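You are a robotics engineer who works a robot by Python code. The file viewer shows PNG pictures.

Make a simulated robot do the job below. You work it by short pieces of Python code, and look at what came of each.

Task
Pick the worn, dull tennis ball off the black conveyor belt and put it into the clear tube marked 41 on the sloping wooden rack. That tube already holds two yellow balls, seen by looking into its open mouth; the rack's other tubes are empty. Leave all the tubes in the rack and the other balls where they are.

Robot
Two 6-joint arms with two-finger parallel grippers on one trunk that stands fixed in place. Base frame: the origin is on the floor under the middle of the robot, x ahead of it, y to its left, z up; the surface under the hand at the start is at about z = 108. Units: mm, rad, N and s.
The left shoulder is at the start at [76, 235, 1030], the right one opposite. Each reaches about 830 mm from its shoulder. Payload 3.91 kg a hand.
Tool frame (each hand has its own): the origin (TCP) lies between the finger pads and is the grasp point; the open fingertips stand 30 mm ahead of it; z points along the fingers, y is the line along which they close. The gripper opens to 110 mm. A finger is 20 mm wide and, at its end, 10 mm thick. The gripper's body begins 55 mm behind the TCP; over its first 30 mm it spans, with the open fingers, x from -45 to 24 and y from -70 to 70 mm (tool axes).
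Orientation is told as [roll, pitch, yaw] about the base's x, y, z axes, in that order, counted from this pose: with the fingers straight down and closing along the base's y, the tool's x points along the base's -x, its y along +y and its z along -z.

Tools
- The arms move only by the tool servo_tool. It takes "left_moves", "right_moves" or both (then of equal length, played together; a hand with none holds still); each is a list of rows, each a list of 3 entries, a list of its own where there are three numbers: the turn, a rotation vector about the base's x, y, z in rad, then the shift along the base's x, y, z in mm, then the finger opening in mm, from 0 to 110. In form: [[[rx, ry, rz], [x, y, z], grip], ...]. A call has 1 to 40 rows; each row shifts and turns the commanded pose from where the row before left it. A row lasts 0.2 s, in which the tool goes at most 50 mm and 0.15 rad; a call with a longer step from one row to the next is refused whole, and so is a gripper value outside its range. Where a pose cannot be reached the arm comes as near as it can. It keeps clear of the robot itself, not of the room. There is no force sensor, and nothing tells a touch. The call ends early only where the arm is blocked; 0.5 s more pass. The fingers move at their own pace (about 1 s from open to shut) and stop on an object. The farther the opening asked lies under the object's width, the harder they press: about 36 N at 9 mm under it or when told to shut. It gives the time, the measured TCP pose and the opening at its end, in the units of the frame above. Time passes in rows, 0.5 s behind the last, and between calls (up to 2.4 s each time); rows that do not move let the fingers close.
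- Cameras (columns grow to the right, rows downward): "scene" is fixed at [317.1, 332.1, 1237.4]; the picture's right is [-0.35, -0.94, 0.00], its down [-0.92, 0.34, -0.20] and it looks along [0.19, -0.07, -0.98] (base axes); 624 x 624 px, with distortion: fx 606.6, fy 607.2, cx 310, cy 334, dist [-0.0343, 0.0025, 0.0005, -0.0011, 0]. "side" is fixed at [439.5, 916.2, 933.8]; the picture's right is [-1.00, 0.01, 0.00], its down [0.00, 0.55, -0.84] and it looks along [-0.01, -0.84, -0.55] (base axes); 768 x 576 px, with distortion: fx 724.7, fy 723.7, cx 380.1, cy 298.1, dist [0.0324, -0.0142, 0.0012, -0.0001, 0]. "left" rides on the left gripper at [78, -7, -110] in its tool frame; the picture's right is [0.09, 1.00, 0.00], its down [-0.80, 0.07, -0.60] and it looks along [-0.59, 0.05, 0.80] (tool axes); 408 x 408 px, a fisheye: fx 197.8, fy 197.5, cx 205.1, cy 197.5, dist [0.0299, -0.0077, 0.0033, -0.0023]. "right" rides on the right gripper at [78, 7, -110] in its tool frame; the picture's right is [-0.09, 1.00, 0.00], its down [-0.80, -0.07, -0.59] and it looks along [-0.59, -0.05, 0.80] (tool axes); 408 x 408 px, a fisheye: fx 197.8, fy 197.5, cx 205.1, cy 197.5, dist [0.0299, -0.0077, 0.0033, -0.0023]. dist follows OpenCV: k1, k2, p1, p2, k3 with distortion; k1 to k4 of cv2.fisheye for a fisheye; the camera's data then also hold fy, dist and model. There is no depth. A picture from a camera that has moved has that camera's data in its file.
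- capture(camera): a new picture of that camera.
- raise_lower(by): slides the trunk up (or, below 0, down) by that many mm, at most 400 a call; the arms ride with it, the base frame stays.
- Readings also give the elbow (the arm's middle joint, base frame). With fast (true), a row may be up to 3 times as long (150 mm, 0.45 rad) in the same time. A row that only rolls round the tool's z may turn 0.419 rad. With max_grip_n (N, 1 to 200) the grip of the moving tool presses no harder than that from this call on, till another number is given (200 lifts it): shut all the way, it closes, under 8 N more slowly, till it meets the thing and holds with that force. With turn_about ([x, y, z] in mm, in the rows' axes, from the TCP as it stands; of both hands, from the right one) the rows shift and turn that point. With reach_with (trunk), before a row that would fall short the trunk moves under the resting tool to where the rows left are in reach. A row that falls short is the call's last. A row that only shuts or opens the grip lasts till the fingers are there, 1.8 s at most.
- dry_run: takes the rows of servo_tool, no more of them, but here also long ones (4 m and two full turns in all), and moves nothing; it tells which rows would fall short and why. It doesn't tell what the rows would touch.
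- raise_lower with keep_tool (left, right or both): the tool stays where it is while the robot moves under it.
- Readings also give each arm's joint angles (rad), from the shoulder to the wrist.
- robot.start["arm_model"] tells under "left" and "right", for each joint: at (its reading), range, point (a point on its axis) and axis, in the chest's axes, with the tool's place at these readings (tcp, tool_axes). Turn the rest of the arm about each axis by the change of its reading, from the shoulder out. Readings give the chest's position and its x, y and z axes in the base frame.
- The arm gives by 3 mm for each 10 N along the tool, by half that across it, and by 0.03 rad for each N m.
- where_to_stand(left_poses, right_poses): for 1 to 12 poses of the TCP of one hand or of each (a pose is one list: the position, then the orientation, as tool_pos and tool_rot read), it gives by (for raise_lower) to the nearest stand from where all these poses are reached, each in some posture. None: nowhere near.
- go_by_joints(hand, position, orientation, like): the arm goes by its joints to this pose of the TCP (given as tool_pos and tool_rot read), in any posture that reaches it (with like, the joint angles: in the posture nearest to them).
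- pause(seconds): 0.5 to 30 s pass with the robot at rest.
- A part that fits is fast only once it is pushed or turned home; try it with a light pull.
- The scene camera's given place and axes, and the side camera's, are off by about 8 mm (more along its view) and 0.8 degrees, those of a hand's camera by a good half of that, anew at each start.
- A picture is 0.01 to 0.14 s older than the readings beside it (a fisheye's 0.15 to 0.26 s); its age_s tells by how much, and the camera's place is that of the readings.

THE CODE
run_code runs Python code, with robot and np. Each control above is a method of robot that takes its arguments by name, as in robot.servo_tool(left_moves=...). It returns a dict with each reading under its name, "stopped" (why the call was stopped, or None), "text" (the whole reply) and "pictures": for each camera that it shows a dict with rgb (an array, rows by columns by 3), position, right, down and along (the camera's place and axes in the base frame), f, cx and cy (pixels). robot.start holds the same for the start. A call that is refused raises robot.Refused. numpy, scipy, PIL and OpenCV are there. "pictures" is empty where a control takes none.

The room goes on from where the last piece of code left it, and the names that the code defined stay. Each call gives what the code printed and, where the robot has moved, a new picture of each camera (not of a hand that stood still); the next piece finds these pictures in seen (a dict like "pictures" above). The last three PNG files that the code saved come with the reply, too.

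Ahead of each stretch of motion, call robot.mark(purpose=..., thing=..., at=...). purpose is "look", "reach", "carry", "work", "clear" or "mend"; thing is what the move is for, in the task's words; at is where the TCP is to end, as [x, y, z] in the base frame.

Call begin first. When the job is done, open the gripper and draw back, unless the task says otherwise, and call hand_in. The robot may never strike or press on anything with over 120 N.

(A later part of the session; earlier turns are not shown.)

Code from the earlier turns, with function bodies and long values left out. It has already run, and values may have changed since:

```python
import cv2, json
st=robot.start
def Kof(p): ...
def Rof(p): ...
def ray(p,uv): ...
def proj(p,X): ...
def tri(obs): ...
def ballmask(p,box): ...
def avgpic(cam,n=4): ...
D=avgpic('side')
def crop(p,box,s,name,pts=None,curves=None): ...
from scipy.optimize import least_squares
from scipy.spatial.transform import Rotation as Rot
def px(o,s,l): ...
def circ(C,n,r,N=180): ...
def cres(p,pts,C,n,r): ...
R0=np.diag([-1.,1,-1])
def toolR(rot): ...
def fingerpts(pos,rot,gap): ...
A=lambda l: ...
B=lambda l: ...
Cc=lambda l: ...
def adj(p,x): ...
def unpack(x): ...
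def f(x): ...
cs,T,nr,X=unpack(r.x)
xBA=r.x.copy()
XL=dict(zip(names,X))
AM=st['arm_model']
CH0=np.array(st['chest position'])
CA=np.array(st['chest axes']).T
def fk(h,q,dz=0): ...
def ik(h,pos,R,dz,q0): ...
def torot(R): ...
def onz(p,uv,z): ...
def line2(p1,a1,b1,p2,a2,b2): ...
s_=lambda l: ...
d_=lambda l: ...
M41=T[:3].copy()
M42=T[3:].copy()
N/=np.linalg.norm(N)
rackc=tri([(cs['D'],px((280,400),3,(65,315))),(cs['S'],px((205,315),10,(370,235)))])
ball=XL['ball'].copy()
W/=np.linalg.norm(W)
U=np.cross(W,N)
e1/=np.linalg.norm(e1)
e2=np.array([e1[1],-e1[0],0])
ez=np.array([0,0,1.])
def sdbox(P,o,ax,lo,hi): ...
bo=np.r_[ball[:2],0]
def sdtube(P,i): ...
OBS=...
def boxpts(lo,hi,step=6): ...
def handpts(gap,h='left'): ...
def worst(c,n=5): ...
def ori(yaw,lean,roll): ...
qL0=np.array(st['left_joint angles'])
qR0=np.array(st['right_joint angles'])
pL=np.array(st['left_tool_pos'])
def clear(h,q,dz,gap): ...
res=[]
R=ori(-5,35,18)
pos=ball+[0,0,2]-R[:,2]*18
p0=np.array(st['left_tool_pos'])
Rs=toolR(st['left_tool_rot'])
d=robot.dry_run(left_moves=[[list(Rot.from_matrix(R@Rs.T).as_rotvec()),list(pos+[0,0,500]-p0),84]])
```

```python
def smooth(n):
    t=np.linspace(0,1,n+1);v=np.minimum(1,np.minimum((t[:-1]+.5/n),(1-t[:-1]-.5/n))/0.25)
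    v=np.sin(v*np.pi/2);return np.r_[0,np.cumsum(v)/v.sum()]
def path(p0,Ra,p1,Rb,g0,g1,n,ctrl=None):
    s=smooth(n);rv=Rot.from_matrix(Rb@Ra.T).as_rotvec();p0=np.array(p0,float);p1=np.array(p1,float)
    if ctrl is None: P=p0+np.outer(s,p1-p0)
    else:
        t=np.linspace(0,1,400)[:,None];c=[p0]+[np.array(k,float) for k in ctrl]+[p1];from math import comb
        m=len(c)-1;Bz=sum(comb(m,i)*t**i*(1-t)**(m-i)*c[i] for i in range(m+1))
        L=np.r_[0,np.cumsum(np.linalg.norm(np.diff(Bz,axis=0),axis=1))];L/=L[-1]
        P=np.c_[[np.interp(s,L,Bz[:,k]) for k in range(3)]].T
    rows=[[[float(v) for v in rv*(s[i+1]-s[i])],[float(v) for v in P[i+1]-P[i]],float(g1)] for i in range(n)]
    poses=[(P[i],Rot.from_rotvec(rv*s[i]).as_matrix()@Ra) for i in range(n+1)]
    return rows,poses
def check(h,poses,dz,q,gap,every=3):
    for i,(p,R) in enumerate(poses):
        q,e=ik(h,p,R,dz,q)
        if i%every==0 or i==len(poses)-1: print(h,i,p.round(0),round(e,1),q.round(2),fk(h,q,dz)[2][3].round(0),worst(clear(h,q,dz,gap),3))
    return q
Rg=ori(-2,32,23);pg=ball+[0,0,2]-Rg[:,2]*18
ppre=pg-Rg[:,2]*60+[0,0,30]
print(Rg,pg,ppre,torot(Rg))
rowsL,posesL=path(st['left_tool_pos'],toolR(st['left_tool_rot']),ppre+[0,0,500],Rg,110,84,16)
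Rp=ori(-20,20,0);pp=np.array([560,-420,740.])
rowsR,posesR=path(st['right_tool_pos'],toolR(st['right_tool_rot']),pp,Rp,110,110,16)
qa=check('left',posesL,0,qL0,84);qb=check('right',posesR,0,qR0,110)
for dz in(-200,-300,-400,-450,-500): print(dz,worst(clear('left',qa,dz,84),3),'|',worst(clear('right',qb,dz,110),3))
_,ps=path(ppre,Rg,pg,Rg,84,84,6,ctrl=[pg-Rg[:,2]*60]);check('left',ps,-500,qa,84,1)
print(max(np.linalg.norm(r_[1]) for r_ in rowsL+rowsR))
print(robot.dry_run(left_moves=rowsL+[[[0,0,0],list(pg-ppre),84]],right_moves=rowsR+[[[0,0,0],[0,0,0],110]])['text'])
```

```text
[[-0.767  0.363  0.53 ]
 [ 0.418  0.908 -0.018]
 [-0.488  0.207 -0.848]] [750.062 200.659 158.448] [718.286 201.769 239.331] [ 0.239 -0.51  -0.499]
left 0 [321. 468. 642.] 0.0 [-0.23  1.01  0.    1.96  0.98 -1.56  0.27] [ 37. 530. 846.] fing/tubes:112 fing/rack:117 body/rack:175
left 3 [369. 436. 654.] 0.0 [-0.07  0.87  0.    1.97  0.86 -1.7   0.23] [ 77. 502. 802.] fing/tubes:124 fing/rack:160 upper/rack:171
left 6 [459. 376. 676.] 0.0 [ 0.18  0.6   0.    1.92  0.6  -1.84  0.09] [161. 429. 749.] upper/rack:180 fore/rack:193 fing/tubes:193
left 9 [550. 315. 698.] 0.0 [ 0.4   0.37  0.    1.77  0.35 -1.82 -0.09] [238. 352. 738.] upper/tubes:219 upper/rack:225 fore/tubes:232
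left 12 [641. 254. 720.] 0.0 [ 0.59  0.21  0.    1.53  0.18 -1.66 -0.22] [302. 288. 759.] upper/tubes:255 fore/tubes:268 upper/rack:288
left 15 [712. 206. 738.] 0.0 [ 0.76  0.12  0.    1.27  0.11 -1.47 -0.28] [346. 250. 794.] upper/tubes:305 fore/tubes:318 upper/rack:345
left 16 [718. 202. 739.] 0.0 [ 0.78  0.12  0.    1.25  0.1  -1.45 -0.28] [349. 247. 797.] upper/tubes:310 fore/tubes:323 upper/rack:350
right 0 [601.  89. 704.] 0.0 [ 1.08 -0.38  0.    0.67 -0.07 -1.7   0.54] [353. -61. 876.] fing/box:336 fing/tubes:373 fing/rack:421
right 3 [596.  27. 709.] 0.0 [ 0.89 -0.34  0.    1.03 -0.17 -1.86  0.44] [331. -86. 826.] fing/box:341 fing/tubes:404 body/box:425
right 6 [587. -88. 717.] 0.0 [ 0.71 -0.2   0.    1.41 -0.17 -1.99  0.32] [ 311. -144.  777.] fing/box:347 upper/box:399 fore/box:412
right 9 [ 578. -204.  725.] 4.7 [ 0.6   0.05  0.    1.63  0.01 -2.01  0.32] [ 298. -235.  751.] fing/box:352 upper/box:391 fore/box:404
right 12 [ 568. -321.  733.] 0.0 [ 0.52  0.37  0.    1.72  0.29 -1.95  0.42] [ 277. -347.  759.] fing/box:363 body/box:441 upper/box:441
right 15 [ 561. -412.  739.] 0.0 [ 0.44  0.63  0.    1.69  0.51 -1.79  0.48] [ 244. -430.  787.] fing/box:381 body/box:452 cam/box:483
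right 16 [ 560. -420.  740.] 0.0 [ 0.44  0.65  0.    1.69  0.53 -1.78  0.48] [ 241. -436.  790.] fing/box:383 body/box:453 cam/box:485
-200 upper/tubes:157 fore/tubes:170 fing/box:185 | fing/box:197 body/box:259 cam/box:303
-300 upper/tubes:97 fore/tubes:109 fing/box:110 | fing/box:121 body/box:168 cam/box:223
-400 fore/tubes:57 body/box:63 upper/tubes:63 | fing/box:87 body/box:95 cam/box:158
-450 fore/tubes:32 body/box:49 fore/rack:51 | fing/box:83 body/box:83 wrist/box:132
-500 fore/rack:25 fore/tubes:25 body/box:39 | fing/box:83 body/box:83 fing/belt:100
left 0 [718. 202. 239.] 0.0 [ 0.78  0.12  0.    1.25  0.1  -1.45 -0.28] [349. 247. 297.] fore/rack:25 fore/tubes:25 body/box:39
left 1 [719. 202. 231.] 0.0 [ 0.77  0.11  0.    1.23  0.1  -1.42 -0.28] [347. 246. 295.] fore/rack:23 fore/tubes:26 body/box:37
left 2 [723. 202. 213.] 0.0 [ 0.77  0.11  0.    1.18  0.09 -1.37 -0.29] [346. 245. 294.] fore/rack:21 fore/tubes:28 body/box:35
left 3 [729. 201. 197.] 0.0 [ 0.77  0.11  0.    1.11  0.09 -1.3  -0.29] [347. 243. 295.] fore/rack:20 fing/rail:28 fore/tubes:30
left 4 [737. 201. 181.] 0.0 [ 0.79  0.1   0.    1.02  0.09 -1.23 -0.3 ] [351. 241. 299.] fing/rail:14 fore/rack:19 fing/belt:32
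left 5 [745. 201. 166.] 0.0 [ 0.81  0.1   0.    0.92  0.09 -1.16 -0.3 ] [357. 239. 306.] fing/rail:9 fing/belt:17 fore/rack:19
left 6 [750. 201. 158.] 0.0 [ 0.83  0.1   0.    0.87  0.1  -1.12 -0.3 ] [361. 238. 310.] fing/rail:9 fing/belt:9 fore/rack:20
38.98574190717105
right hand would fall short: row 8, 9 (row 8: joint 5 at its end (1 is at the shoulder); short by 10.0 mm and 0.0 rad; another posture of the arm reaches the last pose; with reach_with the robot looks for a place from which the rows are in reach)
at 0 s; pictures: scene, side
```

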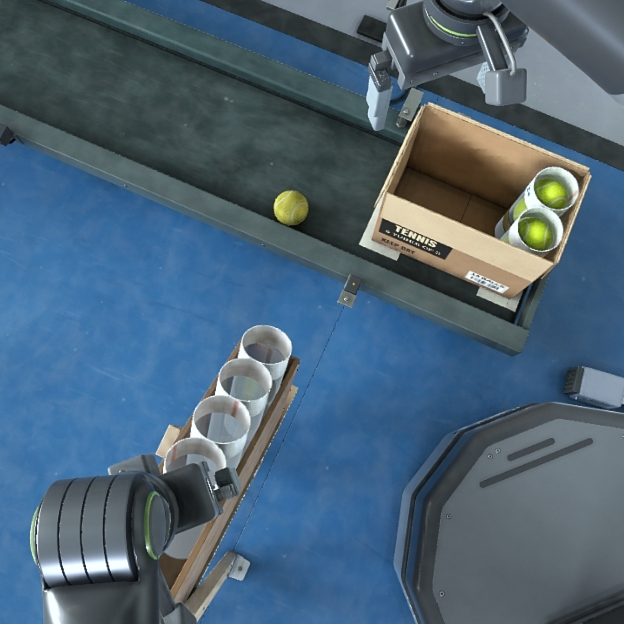

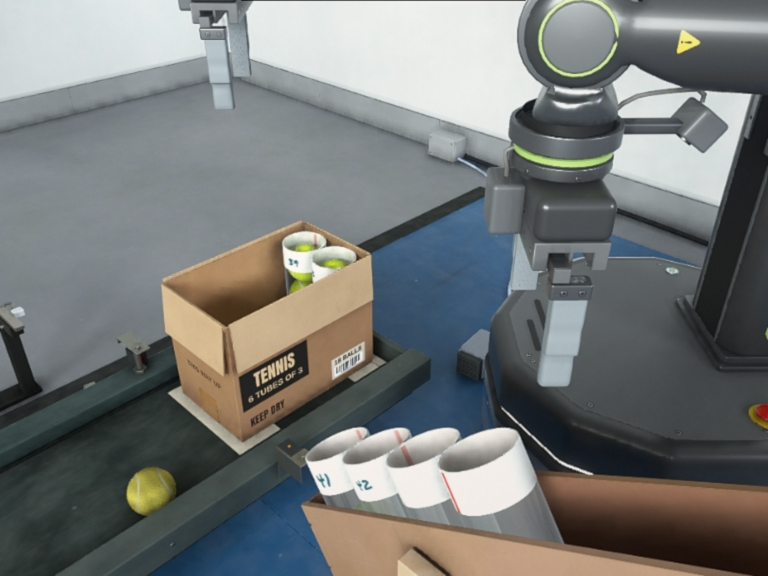

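```python
Rp=ori(-20,28,0);pp=np.array([570,-430,740.])
rowsR,posesR=path(st['right_tool_pos'],toolR(st['right_tool_rot']),pp,Rp,110,110,16,ctrl=[[640,-180,715]])
qb=check('right',posesR,0,qR0,110,2)
for dz in(-300,-400,-450,-500): print(dz,worst(clear('right',qb,dz,110),3))
d=robot.dry_run(left_moves=rowsL+[[[0,0,0],list(pg-ppre),84]],right_moves=rowsR+[[[0,0,0],[0,0,0],110]])['text'];print(d)
if d.startswith('every row'):
    robot.mark(purpose='reach',thing='worn tennis ball',at=[float(v) for v in ppre+[0,0,500]])
    r1=robot.servo_tool(left_moves=rowsL,right_moves=rowsR);print(r1['text'])
```

```text
right 0 [601.  89. 704.] 0.0 [ 1.08 -0.38  0.    0.67 -0.07 -1.7   0.54] [353. -61. 876.] fing/box:336 fing/tubes:373 fing/rack:421
right 2 [605.  59. 706.] 0.0 [ 1.   -0.36  0.    0.83 -0.12 -1.76  0.5 ] [346. -74. 853.] fing/box:338 fing/tubes:389 body/box:422
right 4 [612. -13. 709.] 0.0 [ 0.86 -0.28  0.    1.1  -0.17 -1.85  0.4 ] [ 334. -108.  815.] fing/box:339 body/box:423 upper/box:430
right 6 [615. -93. 713.] 0.0 [ 0.75 -0.16  0.    1.32 -0.15 -1.89  0.34] [ 325. -152.  786.] fing/box:343 upper/box:405 fore/box:418
right 8 [ 613. -173.  718.] 0.0 [ 0.67 -0.02  0.    1.48 -0.06 -1.9   0.31] [ 316. -208.  767.] fing/box:347 upper/box:395 fore/box:408
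right 10 [ 606. -252.  724.] 0.0 [ 0.6   0.16  0.    1.6   0.07 -1.88  0.33] [ 301. -274.  757.] fing/box:353 upper/box:406 fore/box:419
right 12 [ 593. -331.  731.] 0.0 [ 0.52  0.37  0.    1.68  0.24 -1.81  0.39] [ 277. -347.  759.] fing/box:362 body/box:433 upper/box:441
right 14 [ 578. -401.  737.] 0.0 [ 0.43  0.57  0.    1.71  0.4  -1.7   0.46] [ 243. -414.  774.] fing/box:377 body/box:442 cam/box:461
right 16 [ 570. -430.  740.] 0.0 [ 0.39  0.66  0.    1.72  0.47 -1.64  0.49] [ 226. -440.  784.] fing/box:387 body/box:448 cam/box:468
-300 fing/box:132 body/box:165 cam/box:212
-400 fing/box:96 body/box:98 cam/box:156
-450 body/box:89 fing/box:90 wrist/box:134
-500 body/box:89 fing/box:90 fing/belt:101
every row is in reach
clock: 4.4
left_tool_pos: [718.2, 200.0, 738.9]
left_tool_rot: [0.246, -0.509, -0.499]
left_finger_gap: 84.2
left_joint angles: [0.763, 0.113, 0.0, 1.274, 0.093, -1.452, -0.281]
left_elbow: [343.4, 243.9, 794.4]
right_tool_pos: [568.8, -432.0, 740.7]
right_tool_rot: [-0.004, -0.486, -0.345]
right_finger_gap: 110.1
right_joint angles: [0.372, 0.665, 0.0, 1.737, 0.475, -1.63, 0.487]
right_elbow: [221.4, -442.1, 785.2]
left joints allow a turn about the tool's z of: [2.618, -3.142]
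right joints allow a turn about the tool's z of: [2.443, -3.491]
trunk travel left (down, up): [-525.0, 415.0]
chest position: [3.7, -1.2, 1034.1]
chest axes: [[1.0, 0.0, -0.0045], [0.0, 1.0, 0.001], [0.0045, -0.001, 1.0]]
at 4 s; pictures: scene, right, left, side
```

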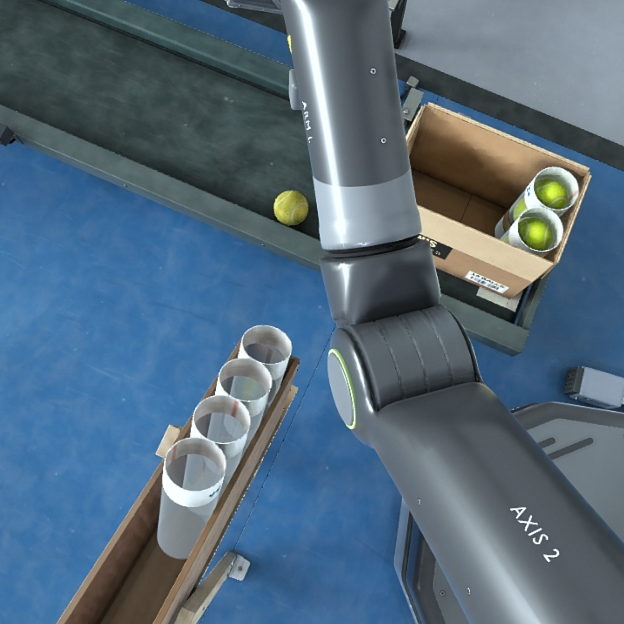

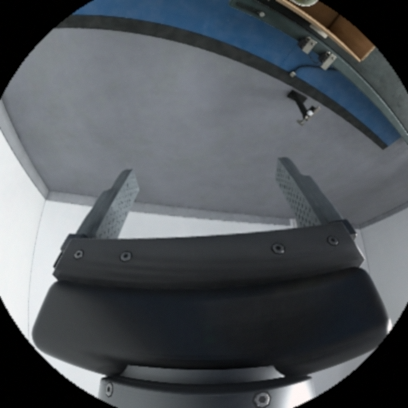

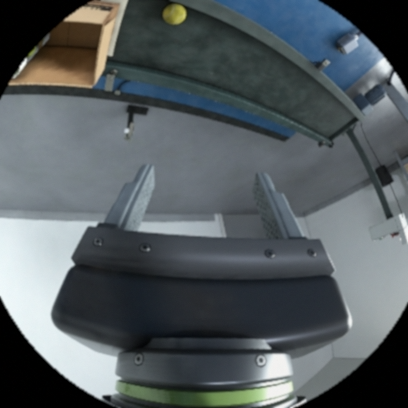

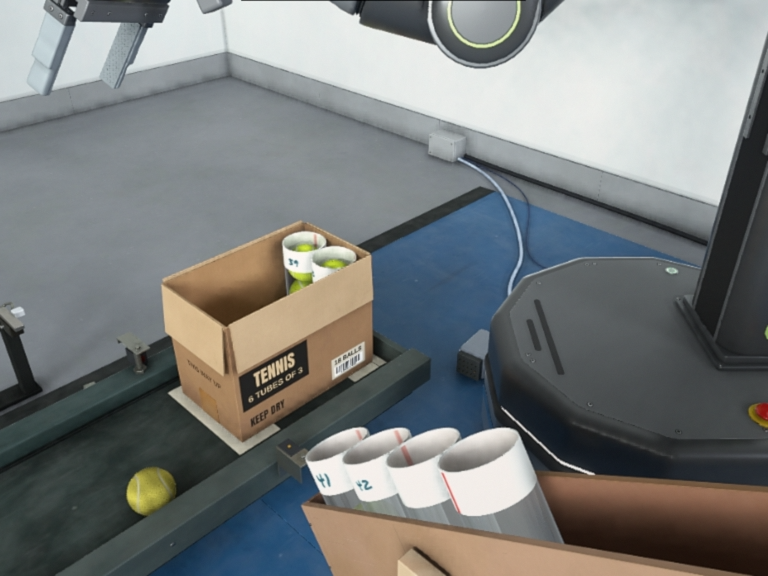

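```python
q=np.array(r1['left_joint angles']);p,R,J=fk('left',q,0);print(p,J)
S2=dict(cs['S'],rgb=seen['scene']['rgb']);D2=dict(cs['D'],rgb=seen['side']['rgb'])
cur=[np.linspace(J[1],J[3],30),np.linspace(J[3],J[5],30)]
cur+=[np.linspace(J[3],J[5],30)+[0,s*45,0] for s in(1,-1)]
crop(S2,(200,0,624,624),2,'a.png',curves=[proj(S2,c) for c in cur])
F1=fingerpts(r1['left_tool_pos'],r1['left_tool_rot'],r1['left_finger_gap'])
crop(D2,(10,0,190,110),7,'b.png',pts=proj(D2,F1))
Lraw1=seen['left'];L1=adj(Lraw1,xBA[18:24])
crop(L1,(120,0,290,200),5,'c.png',pts=np.vstack([proj(L1,F1),proj(L1,ball)]))
print(worst(clear('left',q,-400,84)),worst(clear('left',q,-500,84)))
print(worst(clear('right',np.array(r1['right_joint angles']),-500,110)))
```

```text
[714.402 200.771 738.862] [[  79.222  164.776 1029.686]
 [  91.238  233.606 1034.294]
 [ 163.077  238.354  957.992]
 [ 345.308  245.869  793.075]
 [ 436.959  233.737  814.946]
 [ 612.632  204.019  899.283]
 [ 642.138  203.055  852.875]]
fore/tubes:57 body/box:61 upper/rack:66 upper/tubes:66 fing/box:69 fore/rack:26 fore/tubes:27 body/box:36 upper/rack:53 fing/rail:57
body/box:92 fing/box:92 fing/belt:99 upper/belt:118 wrist/box:123
at 4 s; pictures: a.png, b.png, c.png
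```

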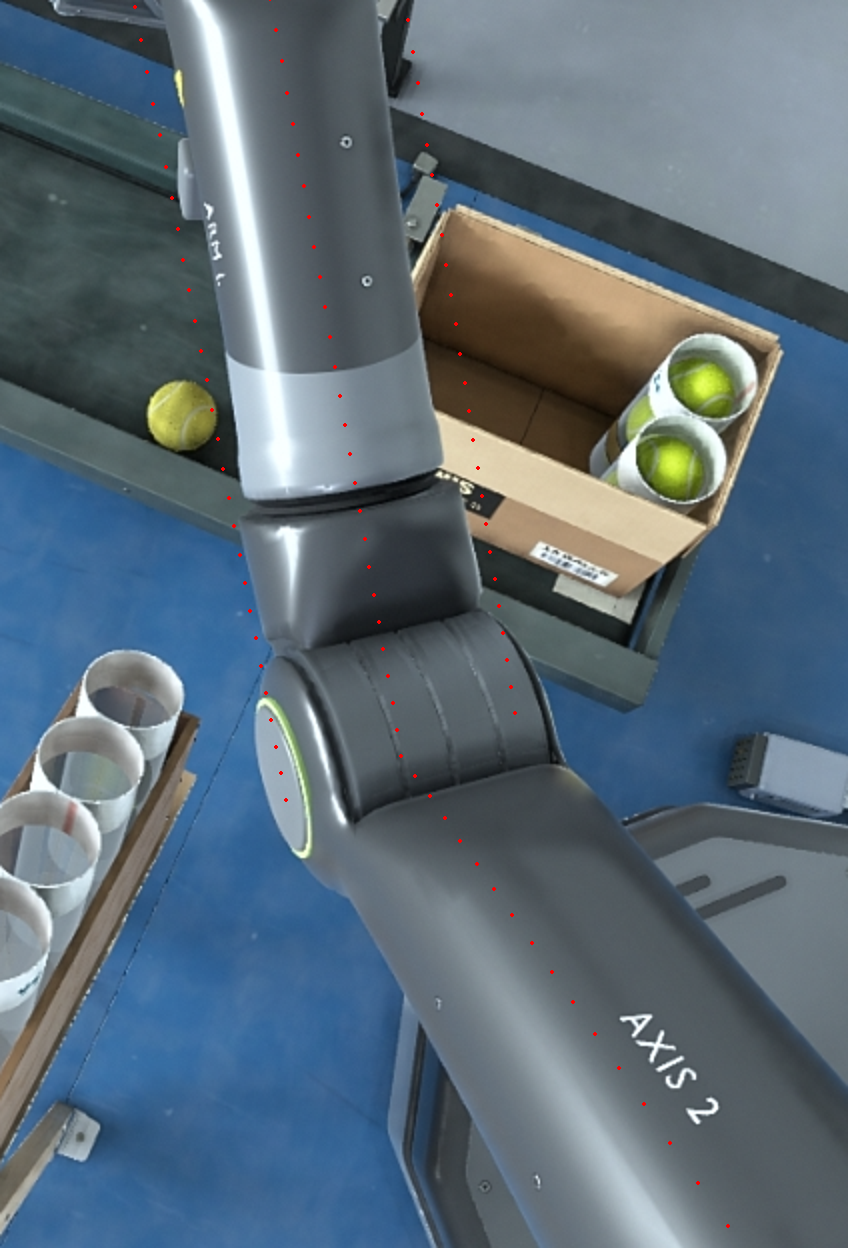

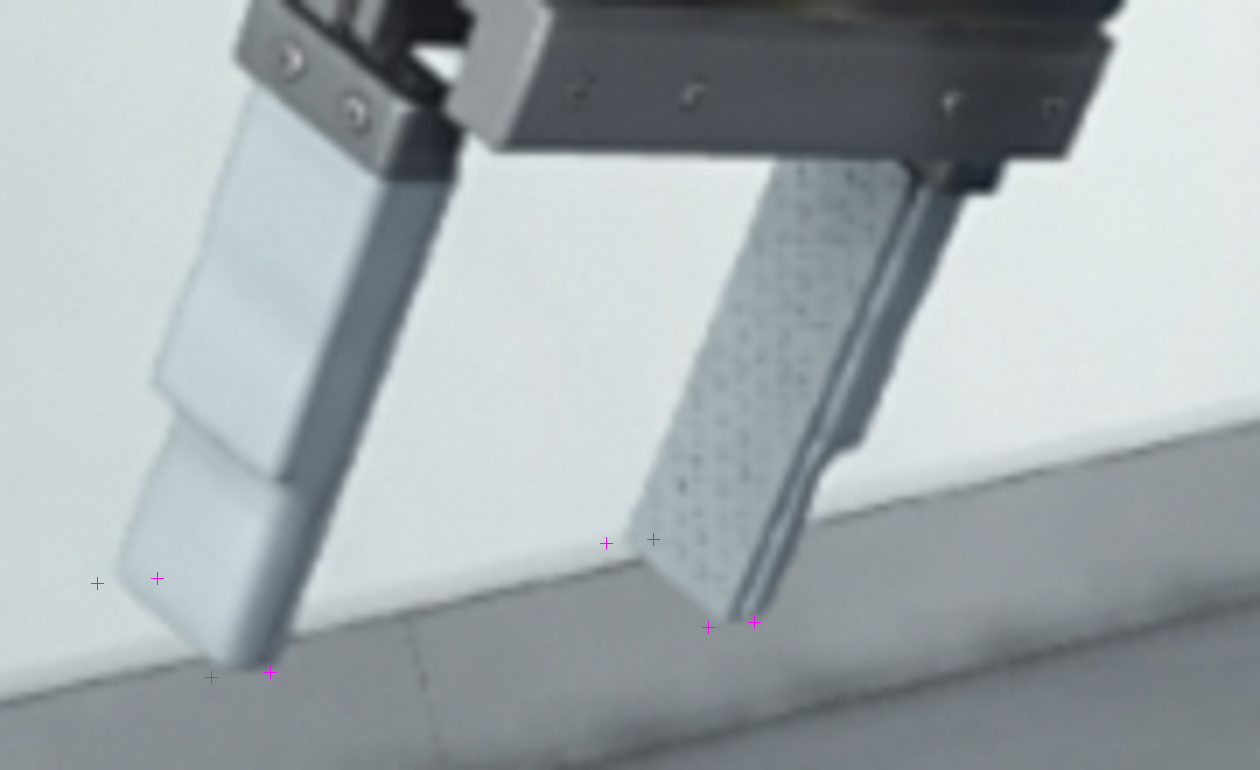

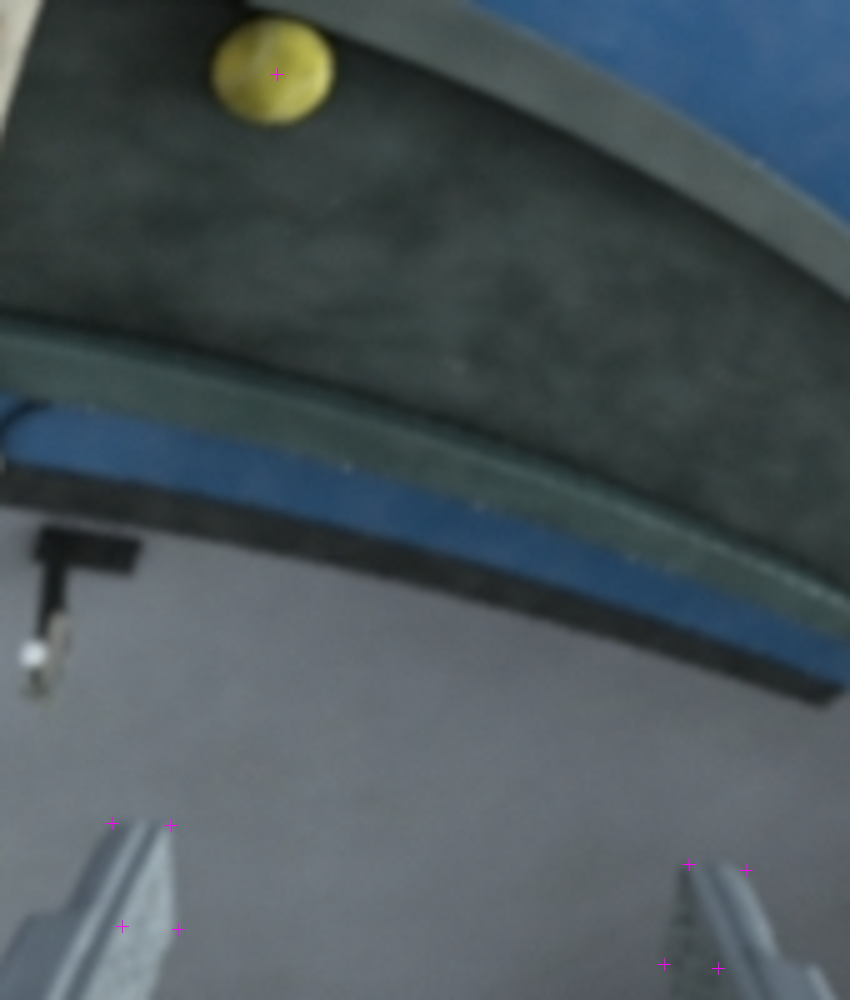

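```python
robot.mark(purpose='reach',thing='worn tennis ball',at=[718.,200.,339.])
r2=robot.raise_lower(by=-400);print(r2['text'])
```

```text
clock: 9.8
left_tool_pos: [717.5, 201.8, 339.0]
left_tool_rot: [0.246, -0.509, -0.499]
left_finger_gap: 84.2
left_joint angles: [0.766, 0.115, 0.0, 1.269, 0.094, -1.452, -0.281]
left_elbow: [345.9, 246.5, 395.2]
right_tool_pos: [570.1, -430.2, 340.4]
right_tool_rot: [-0.004, -0.49, -0.345]
right_finger_gap: 110.1
right_joint angles: [0.377, 0.661, 0.0, 1.731, 0.473, -1.63, 0.485]
right_elbow: [221.6, -442.4, 383.1]
trunk travel left (down, up): [-125.0, 815.0]
chest position: [3.6, -0.6, 634.4]
chest axes: [[1.0, 0.0, -0.0044], [0.0, 1.0, 0.001], [0.0044, -0.001, 1.0]]
at 10 s; pictures: scene, right, left, side
```

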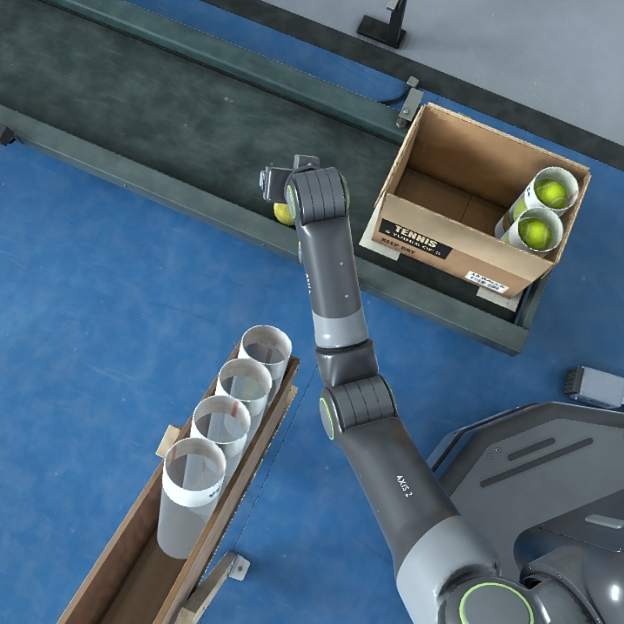

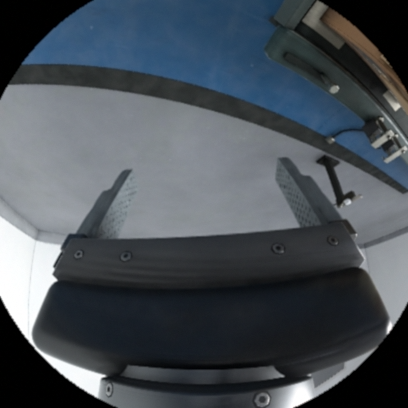

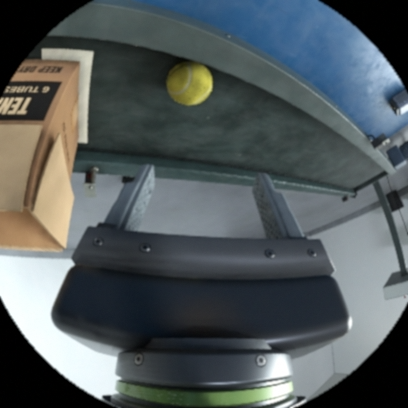

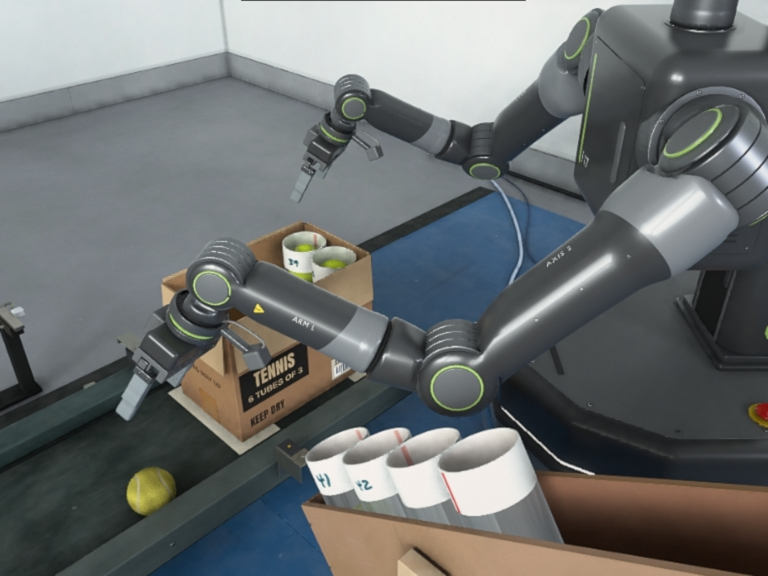

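```python
Lraw2=seen['left'];Draw2=seen['side']
robot.mark(purpose='reach',thing='worn tennis ball',at=[718.,202.,239.])
r3=robot.raise_lower(by=-100);print(r3['text'])
Lraw3=avgpic('left',3)
def ballfit(p,seed,rad=33.5,win=60):
    im=p['rgb'].astype(np.float32); y=(im[...,0]+im[...,1])/2-im[...,2]
    y=cv2.GaussianBlur(y,(0,0),0.7)
    m=((y>14)&(im[...,1]>0.85*im[...,0])).astype(np.uint8)
    m=cv2.morphologyEx(m,cv2.MORPH_CLOSE,np.ones((5,5),np.uint8))
    n,l=cv2.connectedComponents(m);i=l[int(seed[1]),int(seed[0])]
    c=max(cv2.findContours((l==i).astype(np.uint8),cv2.RETR_EXTERNAL,cv2.CHAIN_APPROX_NONE)[0],key=len)[:,0].astype(float)
    d=ray(p,c);a0=d.mean(0);a0/=np.linalg.norm(a0)
    def g(x):
        a=x[:3]/np.linalg.norm(x[:3]);return np.r_[(np.arccos(np.clip(d@a,-1,1))-x[3])*p['f'],np.linalg.norm(x[:3])-1]
    r=least_squares(g,np.r_[a0,0.15],loss='cauchy',f_scale=0.7);a=r.x[:3]/np.linalg.norm(r.x[:3])
    return p['position']+a*rad/np.sin(r.x[3]),a,c,r.x[3]
for Lr in (Lraw1,Lraw2,Lraw3):
    Lc=adj(Lr,xBA[18:24]);X_,a,c,al=ballfit(Lc,proj(Lc,ball));print(X_,Lc['position']+a*((ball-Lc['position'])@a),al)
F3=fingerpts(r3['left_tool_pos'],r3['left_tool_rot'],r3['left_finger_gap'])
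crop(Lc,(100,40,320,240),5,'a.png',pts=np.vstack([proj(Lc,F3),proj(Lc,ball)]),curves=[c])
D3=dict(cs['D'],rgb=avgpic('side',3)['rgb']);crop(D3,(100,390,320,540),6,'b.png',pts=proj(D3,F3))
```

```text
clock: 11.6
left_tool_pos: [717.1, 202.1, 238.2]
left_tool_rot: [0.246, -0.509, -0.499]
left_finger_gap: 84.2
left_joint angles: [0.764, 0.113, 0.0, 1.262, 0.093, -1.443, -0.283]
left_elbow: [346.6, 242.4, 293.4]
right_tool_pos: [569.9, -430.9, 239.4]
right_tool_rot: [-0.003, -0.486, -0.343]
right_finger_gap: 110.1
right_joint angles: [0.377, 0.658, 0.0, 1.728, 0.468, -1.627, 0.483]
right_elbow: [221.3, -438.0, 285.7]
trunk travel left (down, up): [-25.0, 915.0]
chest position: [1.7, -0.2, 537.0]
chest axes: [[1.0, 0.0, -0.0045], [0.0, 1.0, 0.0011], [0.0045, -0.0011, 1.0]]
[746.53  201.947 184.007] [757.412 199.849 140.659] 0.053583831425745514
[758.658 198.945 142.823] [759.605 198.757 141.399] 0.11176274374012449
[762.403 199.927 137.97 ] [759.275 200.545 140.78 ] 0.14622465437536358
at 12 s; pictures: scene, right, left, side, a.png, b.png
```

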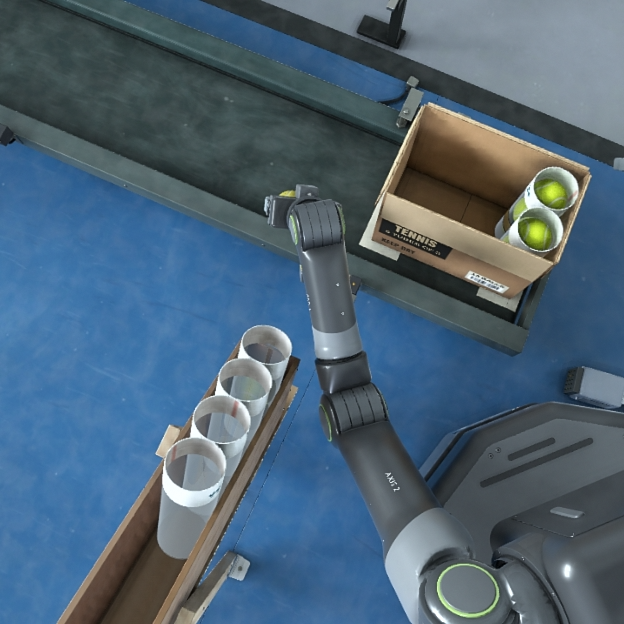

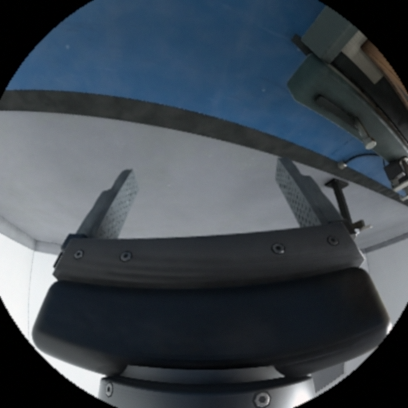

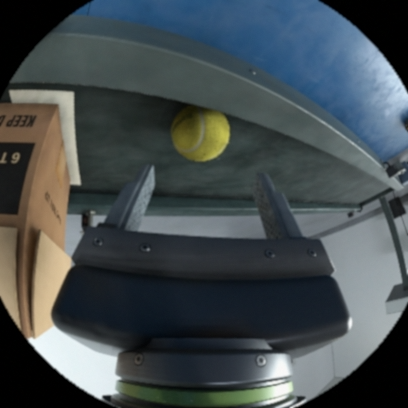

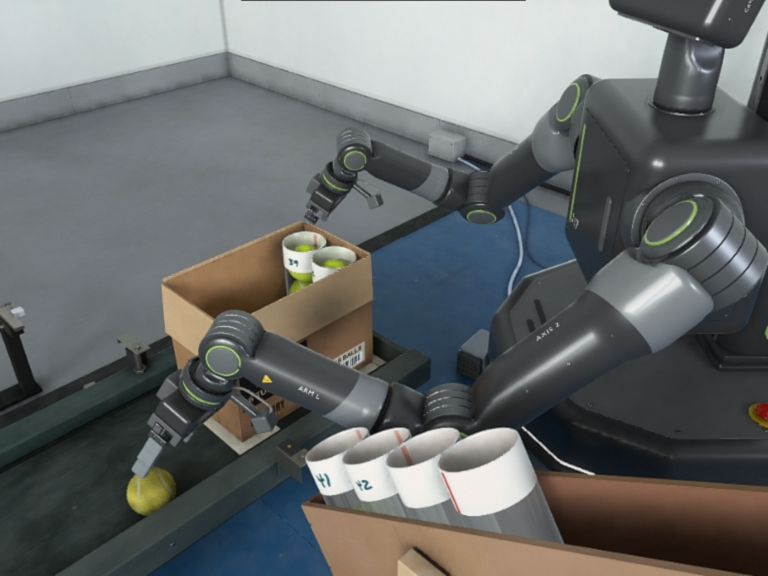

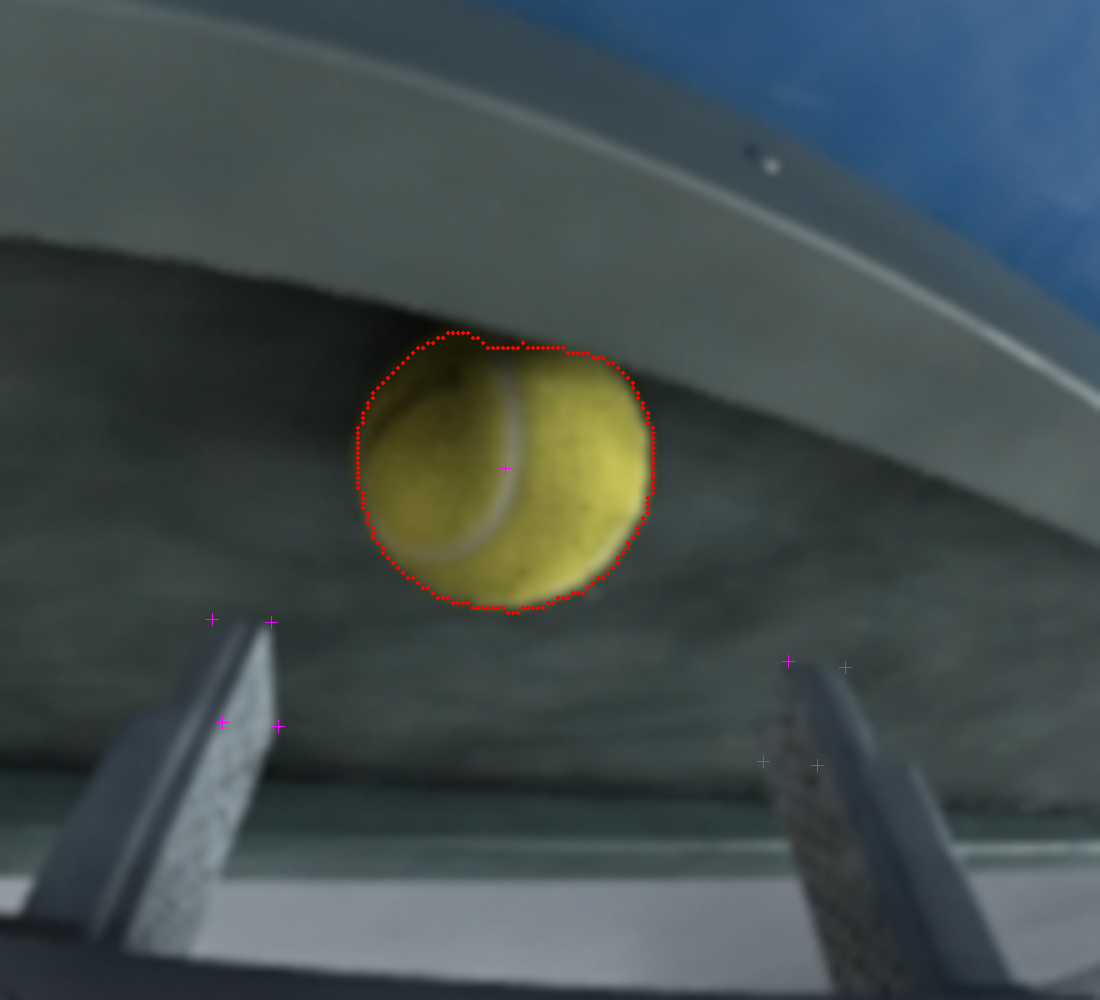

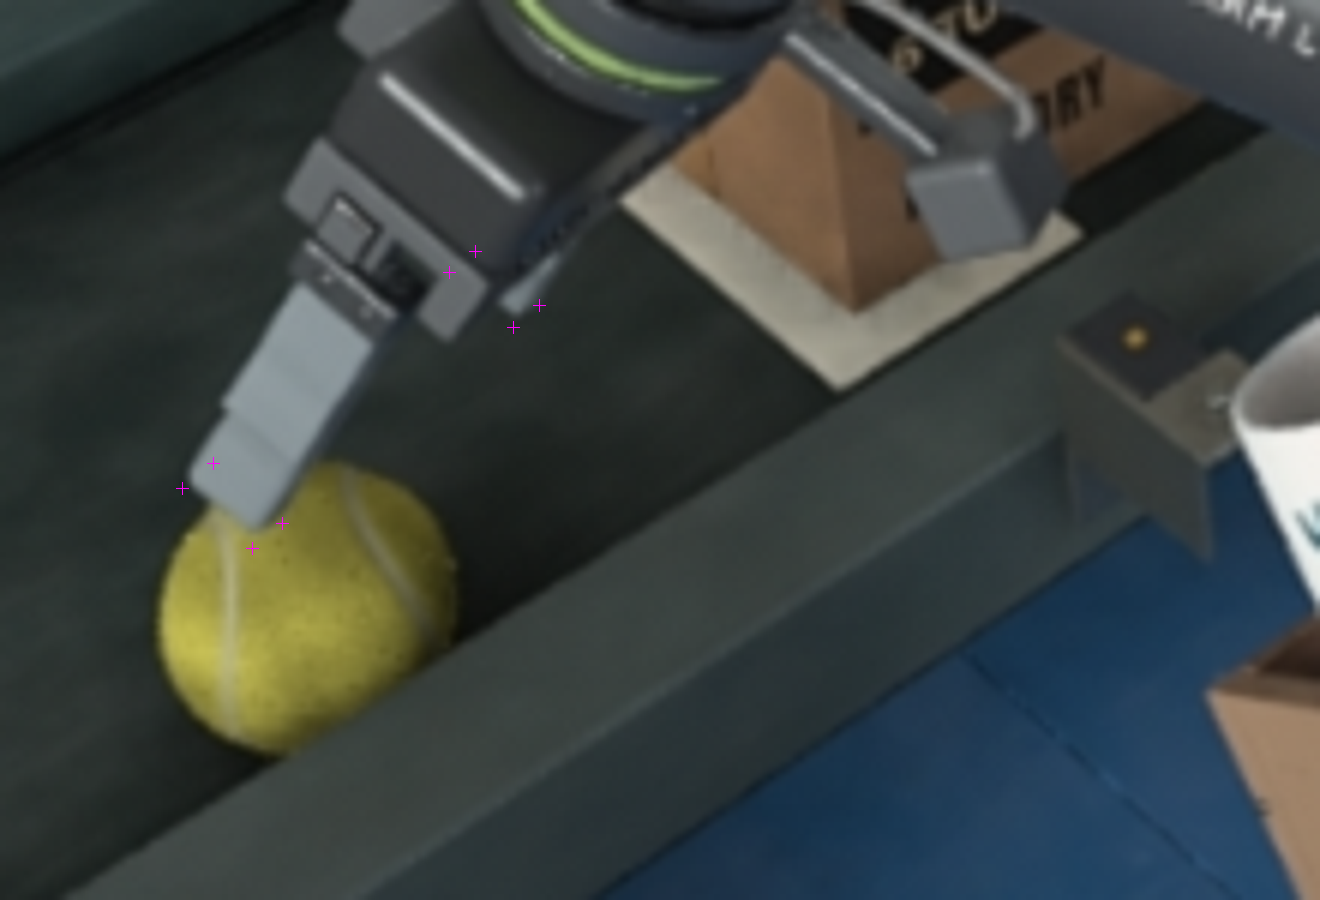

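```python
ball=np.array([759.6,200.0,141.0])
pg=ball+[0,0,1]-Rg[:,2]*17
cur=np.array([717.7,201.9,238.7])
rows,ps=path(cur,Rg,pg,Rg,84,84,6,ctrl=[pg-Rg[:,2]*60])
check('left',ps,-500,np.array(r3['left_joint angles']),84,2)
d=robot.dry_run(left_moves=rows)['text'];print(d)
if d.startswith('every row'):
    robot.mark(purpose='reach',thing='worn tennis ball',at=[float(v) for v in pg])
    r4=robot.servo_tool(left_moves=rows);print(r4['text'])
    Lraw4=avgpic('left',3);Lc=adj(Lraw4,xBA[18:24]);X_,a,c,al=ballfit(Lc,proj(Lc,ball))
    Rt=toolR(r4['left_tool_rot']);print(X_,(X_-r4['left_tool_pos'])@Rt,(ball-r4['left_tool_pos'])@Rt)
    F4=fingerpts(r4['left_tool_pos'],r4['left_tool_rot'],r4['left_finger_gap'])
    crop(Lc,(100,80,320,260),5,'a.png',pts=np.vstack([proj(Lc,F4),proj(Lc,ball)]),curves=[c])
    D4=dict(cs['D'],rgb=avgpic('side',3)['rgb']);crop(D4,(90,410,310,560),6,'b.png',pts=proj(D4,F4))
```

```text
left 0 [718. 202. 239.] 0.0 [ 0.78  0.12  0.    1.25  0.1  -1.45 -0.28] [348. 247. 296.] fore/rack:24 fore/tubes:25 body/box:39
left 2 [723. 201. 212.] 0.0 [ 0.76  0.11  0.    1.18  0.09 -1.36 -0.29] [346. 244. 293.] fore/rack:21 fore/tubes:28 body/box:35
left 4 [737. 201. 180.] 0.0 [ 0.79  0.1   0.    1.02  0.09 -1.23 -0.3 ] [351. 241. 299.] fing/rail:13 fore/rack:19 fing/belt:31
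left 6 [751. 200. 156.] 0.0 [ 0.83  0.1   0.    0.85  0.1  -1.11 -0.3 ] [361. 237. 311.] fing/belt:7 fing/rail:8 fore/rack:20
every row is in reach
clock: 13.0
left_tool_pos: [749.4, 199.4, 155.3]
left_tool_rot: [0.244, -0.509, -0.499]
left_finger_gap: 84.2
left_joint angles: [0.822, 0.096, 0.0, 0.864, 0.087, -1.101, -0.298]
left_elbow: [360.8, 237.8, 310.3]
right_tool_pos: [570.5, -431.4, 240.0]
right_tool_rot: [-0.003, -0.486, -0.343]
right_finger_gap: 110.1
right_joint angles: [0.375, 0.658, 0.0, 1.728, 0.468, -1.627, 0.483]
right_elbow: [221.3, -438.0, 285.7]
left joints allow a turn about the tool's z of: [2.618, -3.316]
trunk travel left (down, up): [-25.0, 915.0]
chest position: [1.8, -0.2, 536.9]
chest axes: [[1.0, 0.0, -0.0046], [0.0, 1.0, 0.0011], [0.0046, -0.0011, 1.0]]
[767.794 198.068 130.62 ] [-2.633  0.224 30.695] [-0.602  1.211 17.523]
at 13 s; pictures: scene, left, side, a.png, b.png
```

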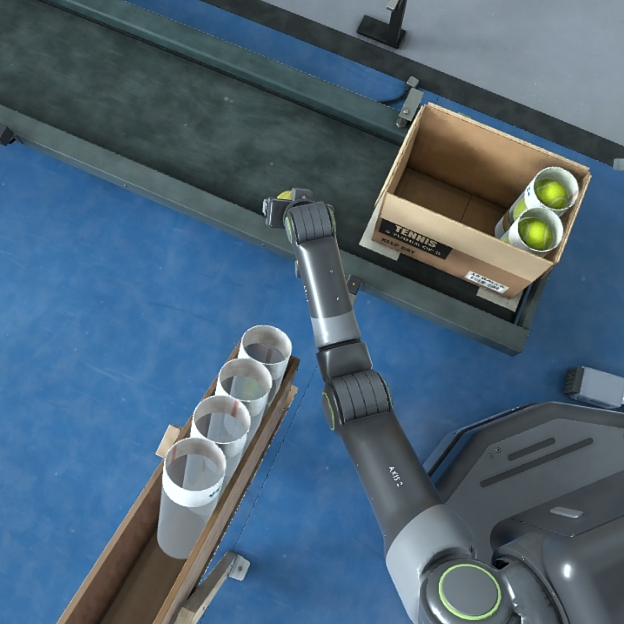

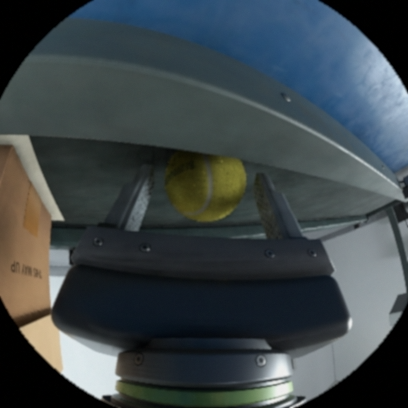

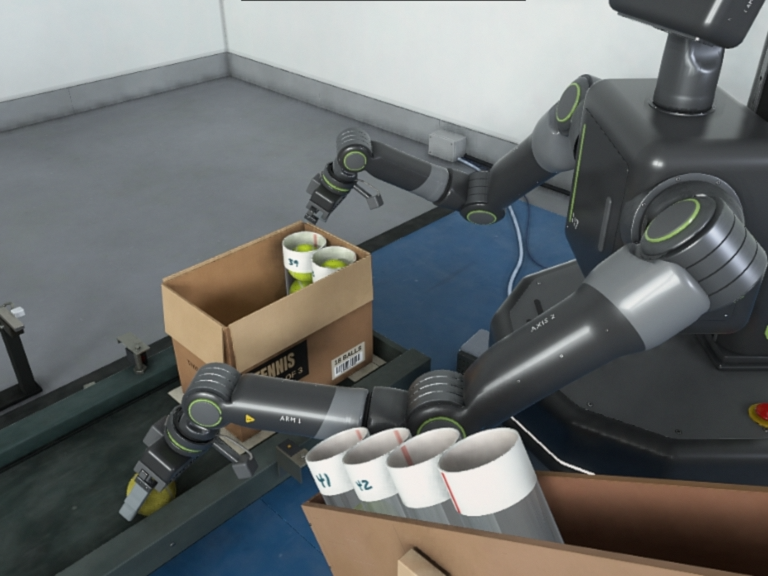

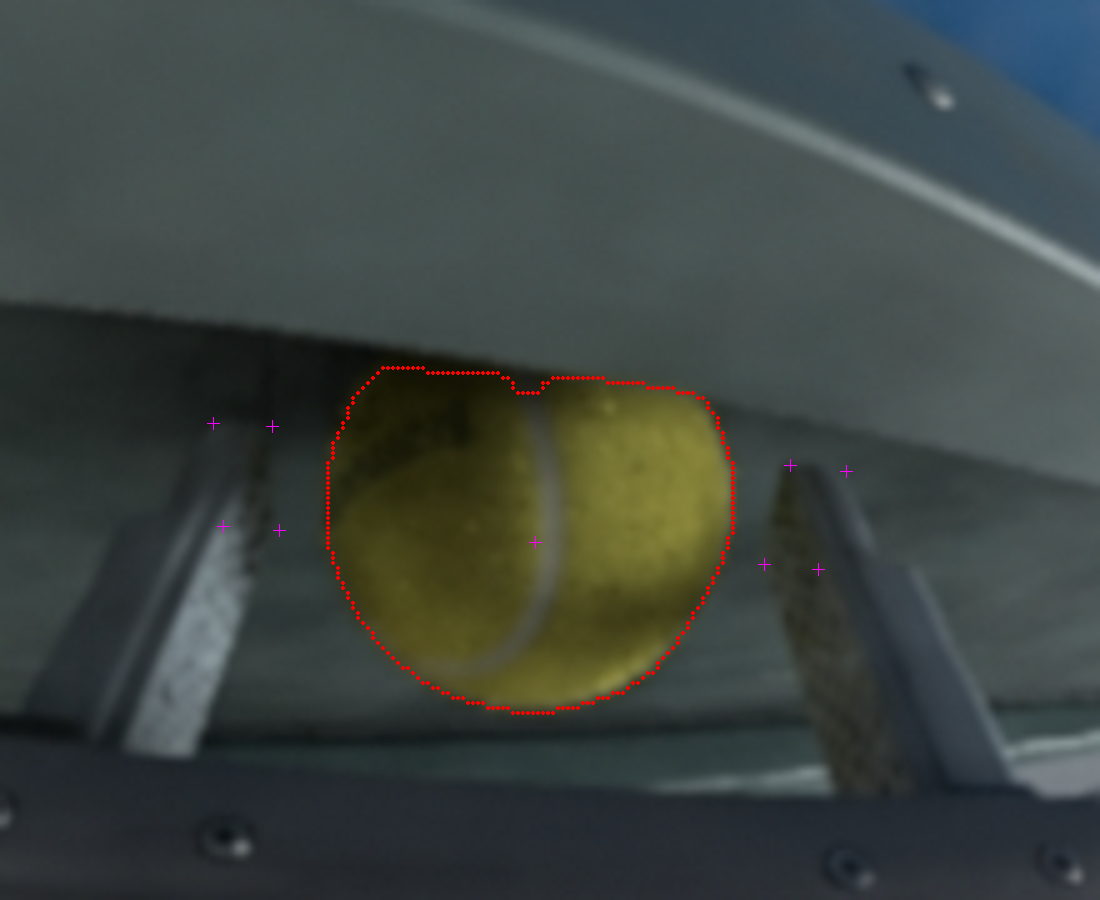

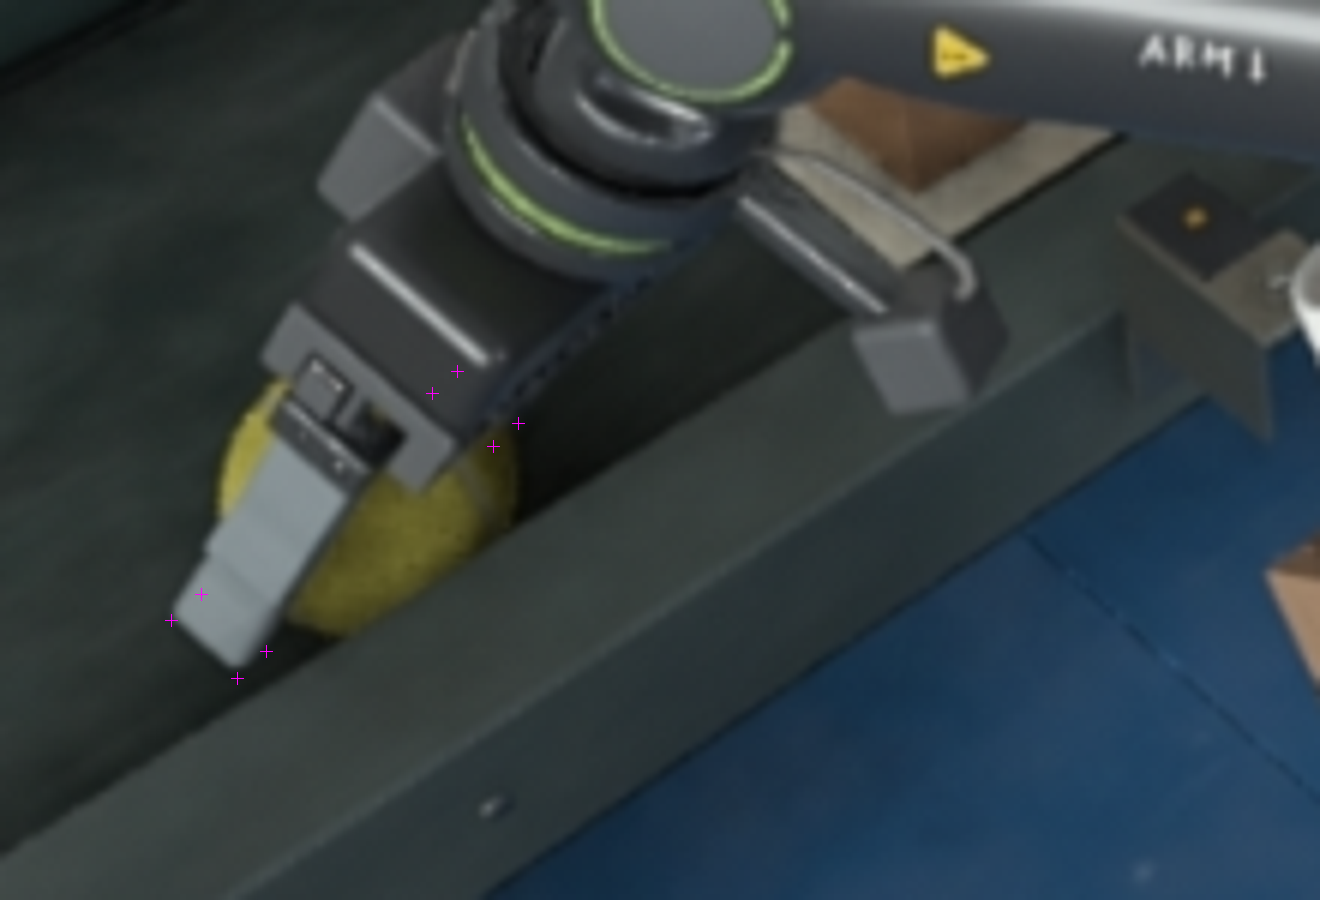

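```python
Lraw5=avgpic('left',3);print(Lraw5['position'],Lraw5['age_s'],Lraw4['position'],Lraw4['age_s'],np.abs(Lraw5['rgb'].astype(float)-Lraw4['rgb']).mean())
def ballfit2(p,c0,r0,angs,rad=33.):
    im=p['rgb'].astype(np.float32); y=(im[...,0]+im[...,1])/2-im[...,2]
    from scipy.ndimage import map_coordinates
    pts=[]
    for t in np.radians(angs):
        rr=np.arange(r0*0.7,r0*1.3,0.1);v=map_coordinates(y,[c0[1]+rr*np.sin(t),c0[0]+rr*np.cos(t)],order=1)
        g=np.gradient(np.convolve(np.pad(v,7,'edge'),np.ones(15)/15,'valid'));i=g.argmin()
        lo=v[min(len(v)-1,i+25)];hi=v[max(0,i-25)];k=np.arange(max(0,i-25),min(len(v),i+26));j=k[np.abs(v[k]-(lo+hi)/2).argmin()]
        pts.append([c0[0]+rr[j]*np.cos(t),c0[1]+rr[j]*np.sin(t)])
    c=np.array(pts);d=ray(p,c);a0=ray(p,c0)
    def g(x):
        a=x[:3]/np.linalg.norm(x[:3]);return np.r_[(np.arccos(np.clip(d@a,-1,1))-x[3])*p['f'],np.linalg.norm(x[:3])-1]
    r=least_squares(g,np.r_[a0,r0/p['f']],loss='cauchy',f_scale=0.5);a=r.x[:3]/np.linalg.norm(r.x[:3])
    return p['position']+a*rad/np.sin(r.x[3]),a,c,r.x[3]
for Lr,c0,r0,an in ((Lraw2,(190,84),23,range(0,360,8)),(Lraw3,(201,132),29,range(-30,220,6)),(Lraw4,(206,181),40,range(-25,205,5)),(Lraw5,(206,184),42,range(-25,205,5))):
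    Lc=adj(Lr,xBA[18:24]);X_,a,c,al=ballfit2(Lc,c0,r0,np.array(an));print(X_,al,np.sin(al)*np.linalg.norm(ball-Lc['position']),(X_-r4['left_tool_pos'])@Rt)
crop(Lc,(100,80,320,260),5,'a.png',pts=np.vstack([proj(Lc,F4),proj(Lc,ball)]),curves=[c])
D4=dict(cs['D'],rgb=avgpic('side',3)['rgb']);crop(D4,(90,410,310,560),6,'b.png',pts=np.vstack([proj(D4,F4),proj(D4,ball)]))
```

```text
[629.9 227.8 208.8] 0.232 [629.9 227.8 208.8] 0.232 0.6763344226579521
[759.905 198.233 139.893] 0.10892629830961394 32.861378789766135 [-1.034 -0.518 18.648]
[760.614 199.811 138.268] 0.14497535529573718 32.62696213179232 [-0.127  0.829 20.38 ]
[765.438 198.348 131.367] 0.20486464425137493 31.022613647069328 [-1.074 -0.215 28.808]
[765.334 198.35  131.405] 0.2050026902941784 31.043224367927404 [-1.012 -0.242 28.721]
at 13 s; pictures: a.png, b.png
```

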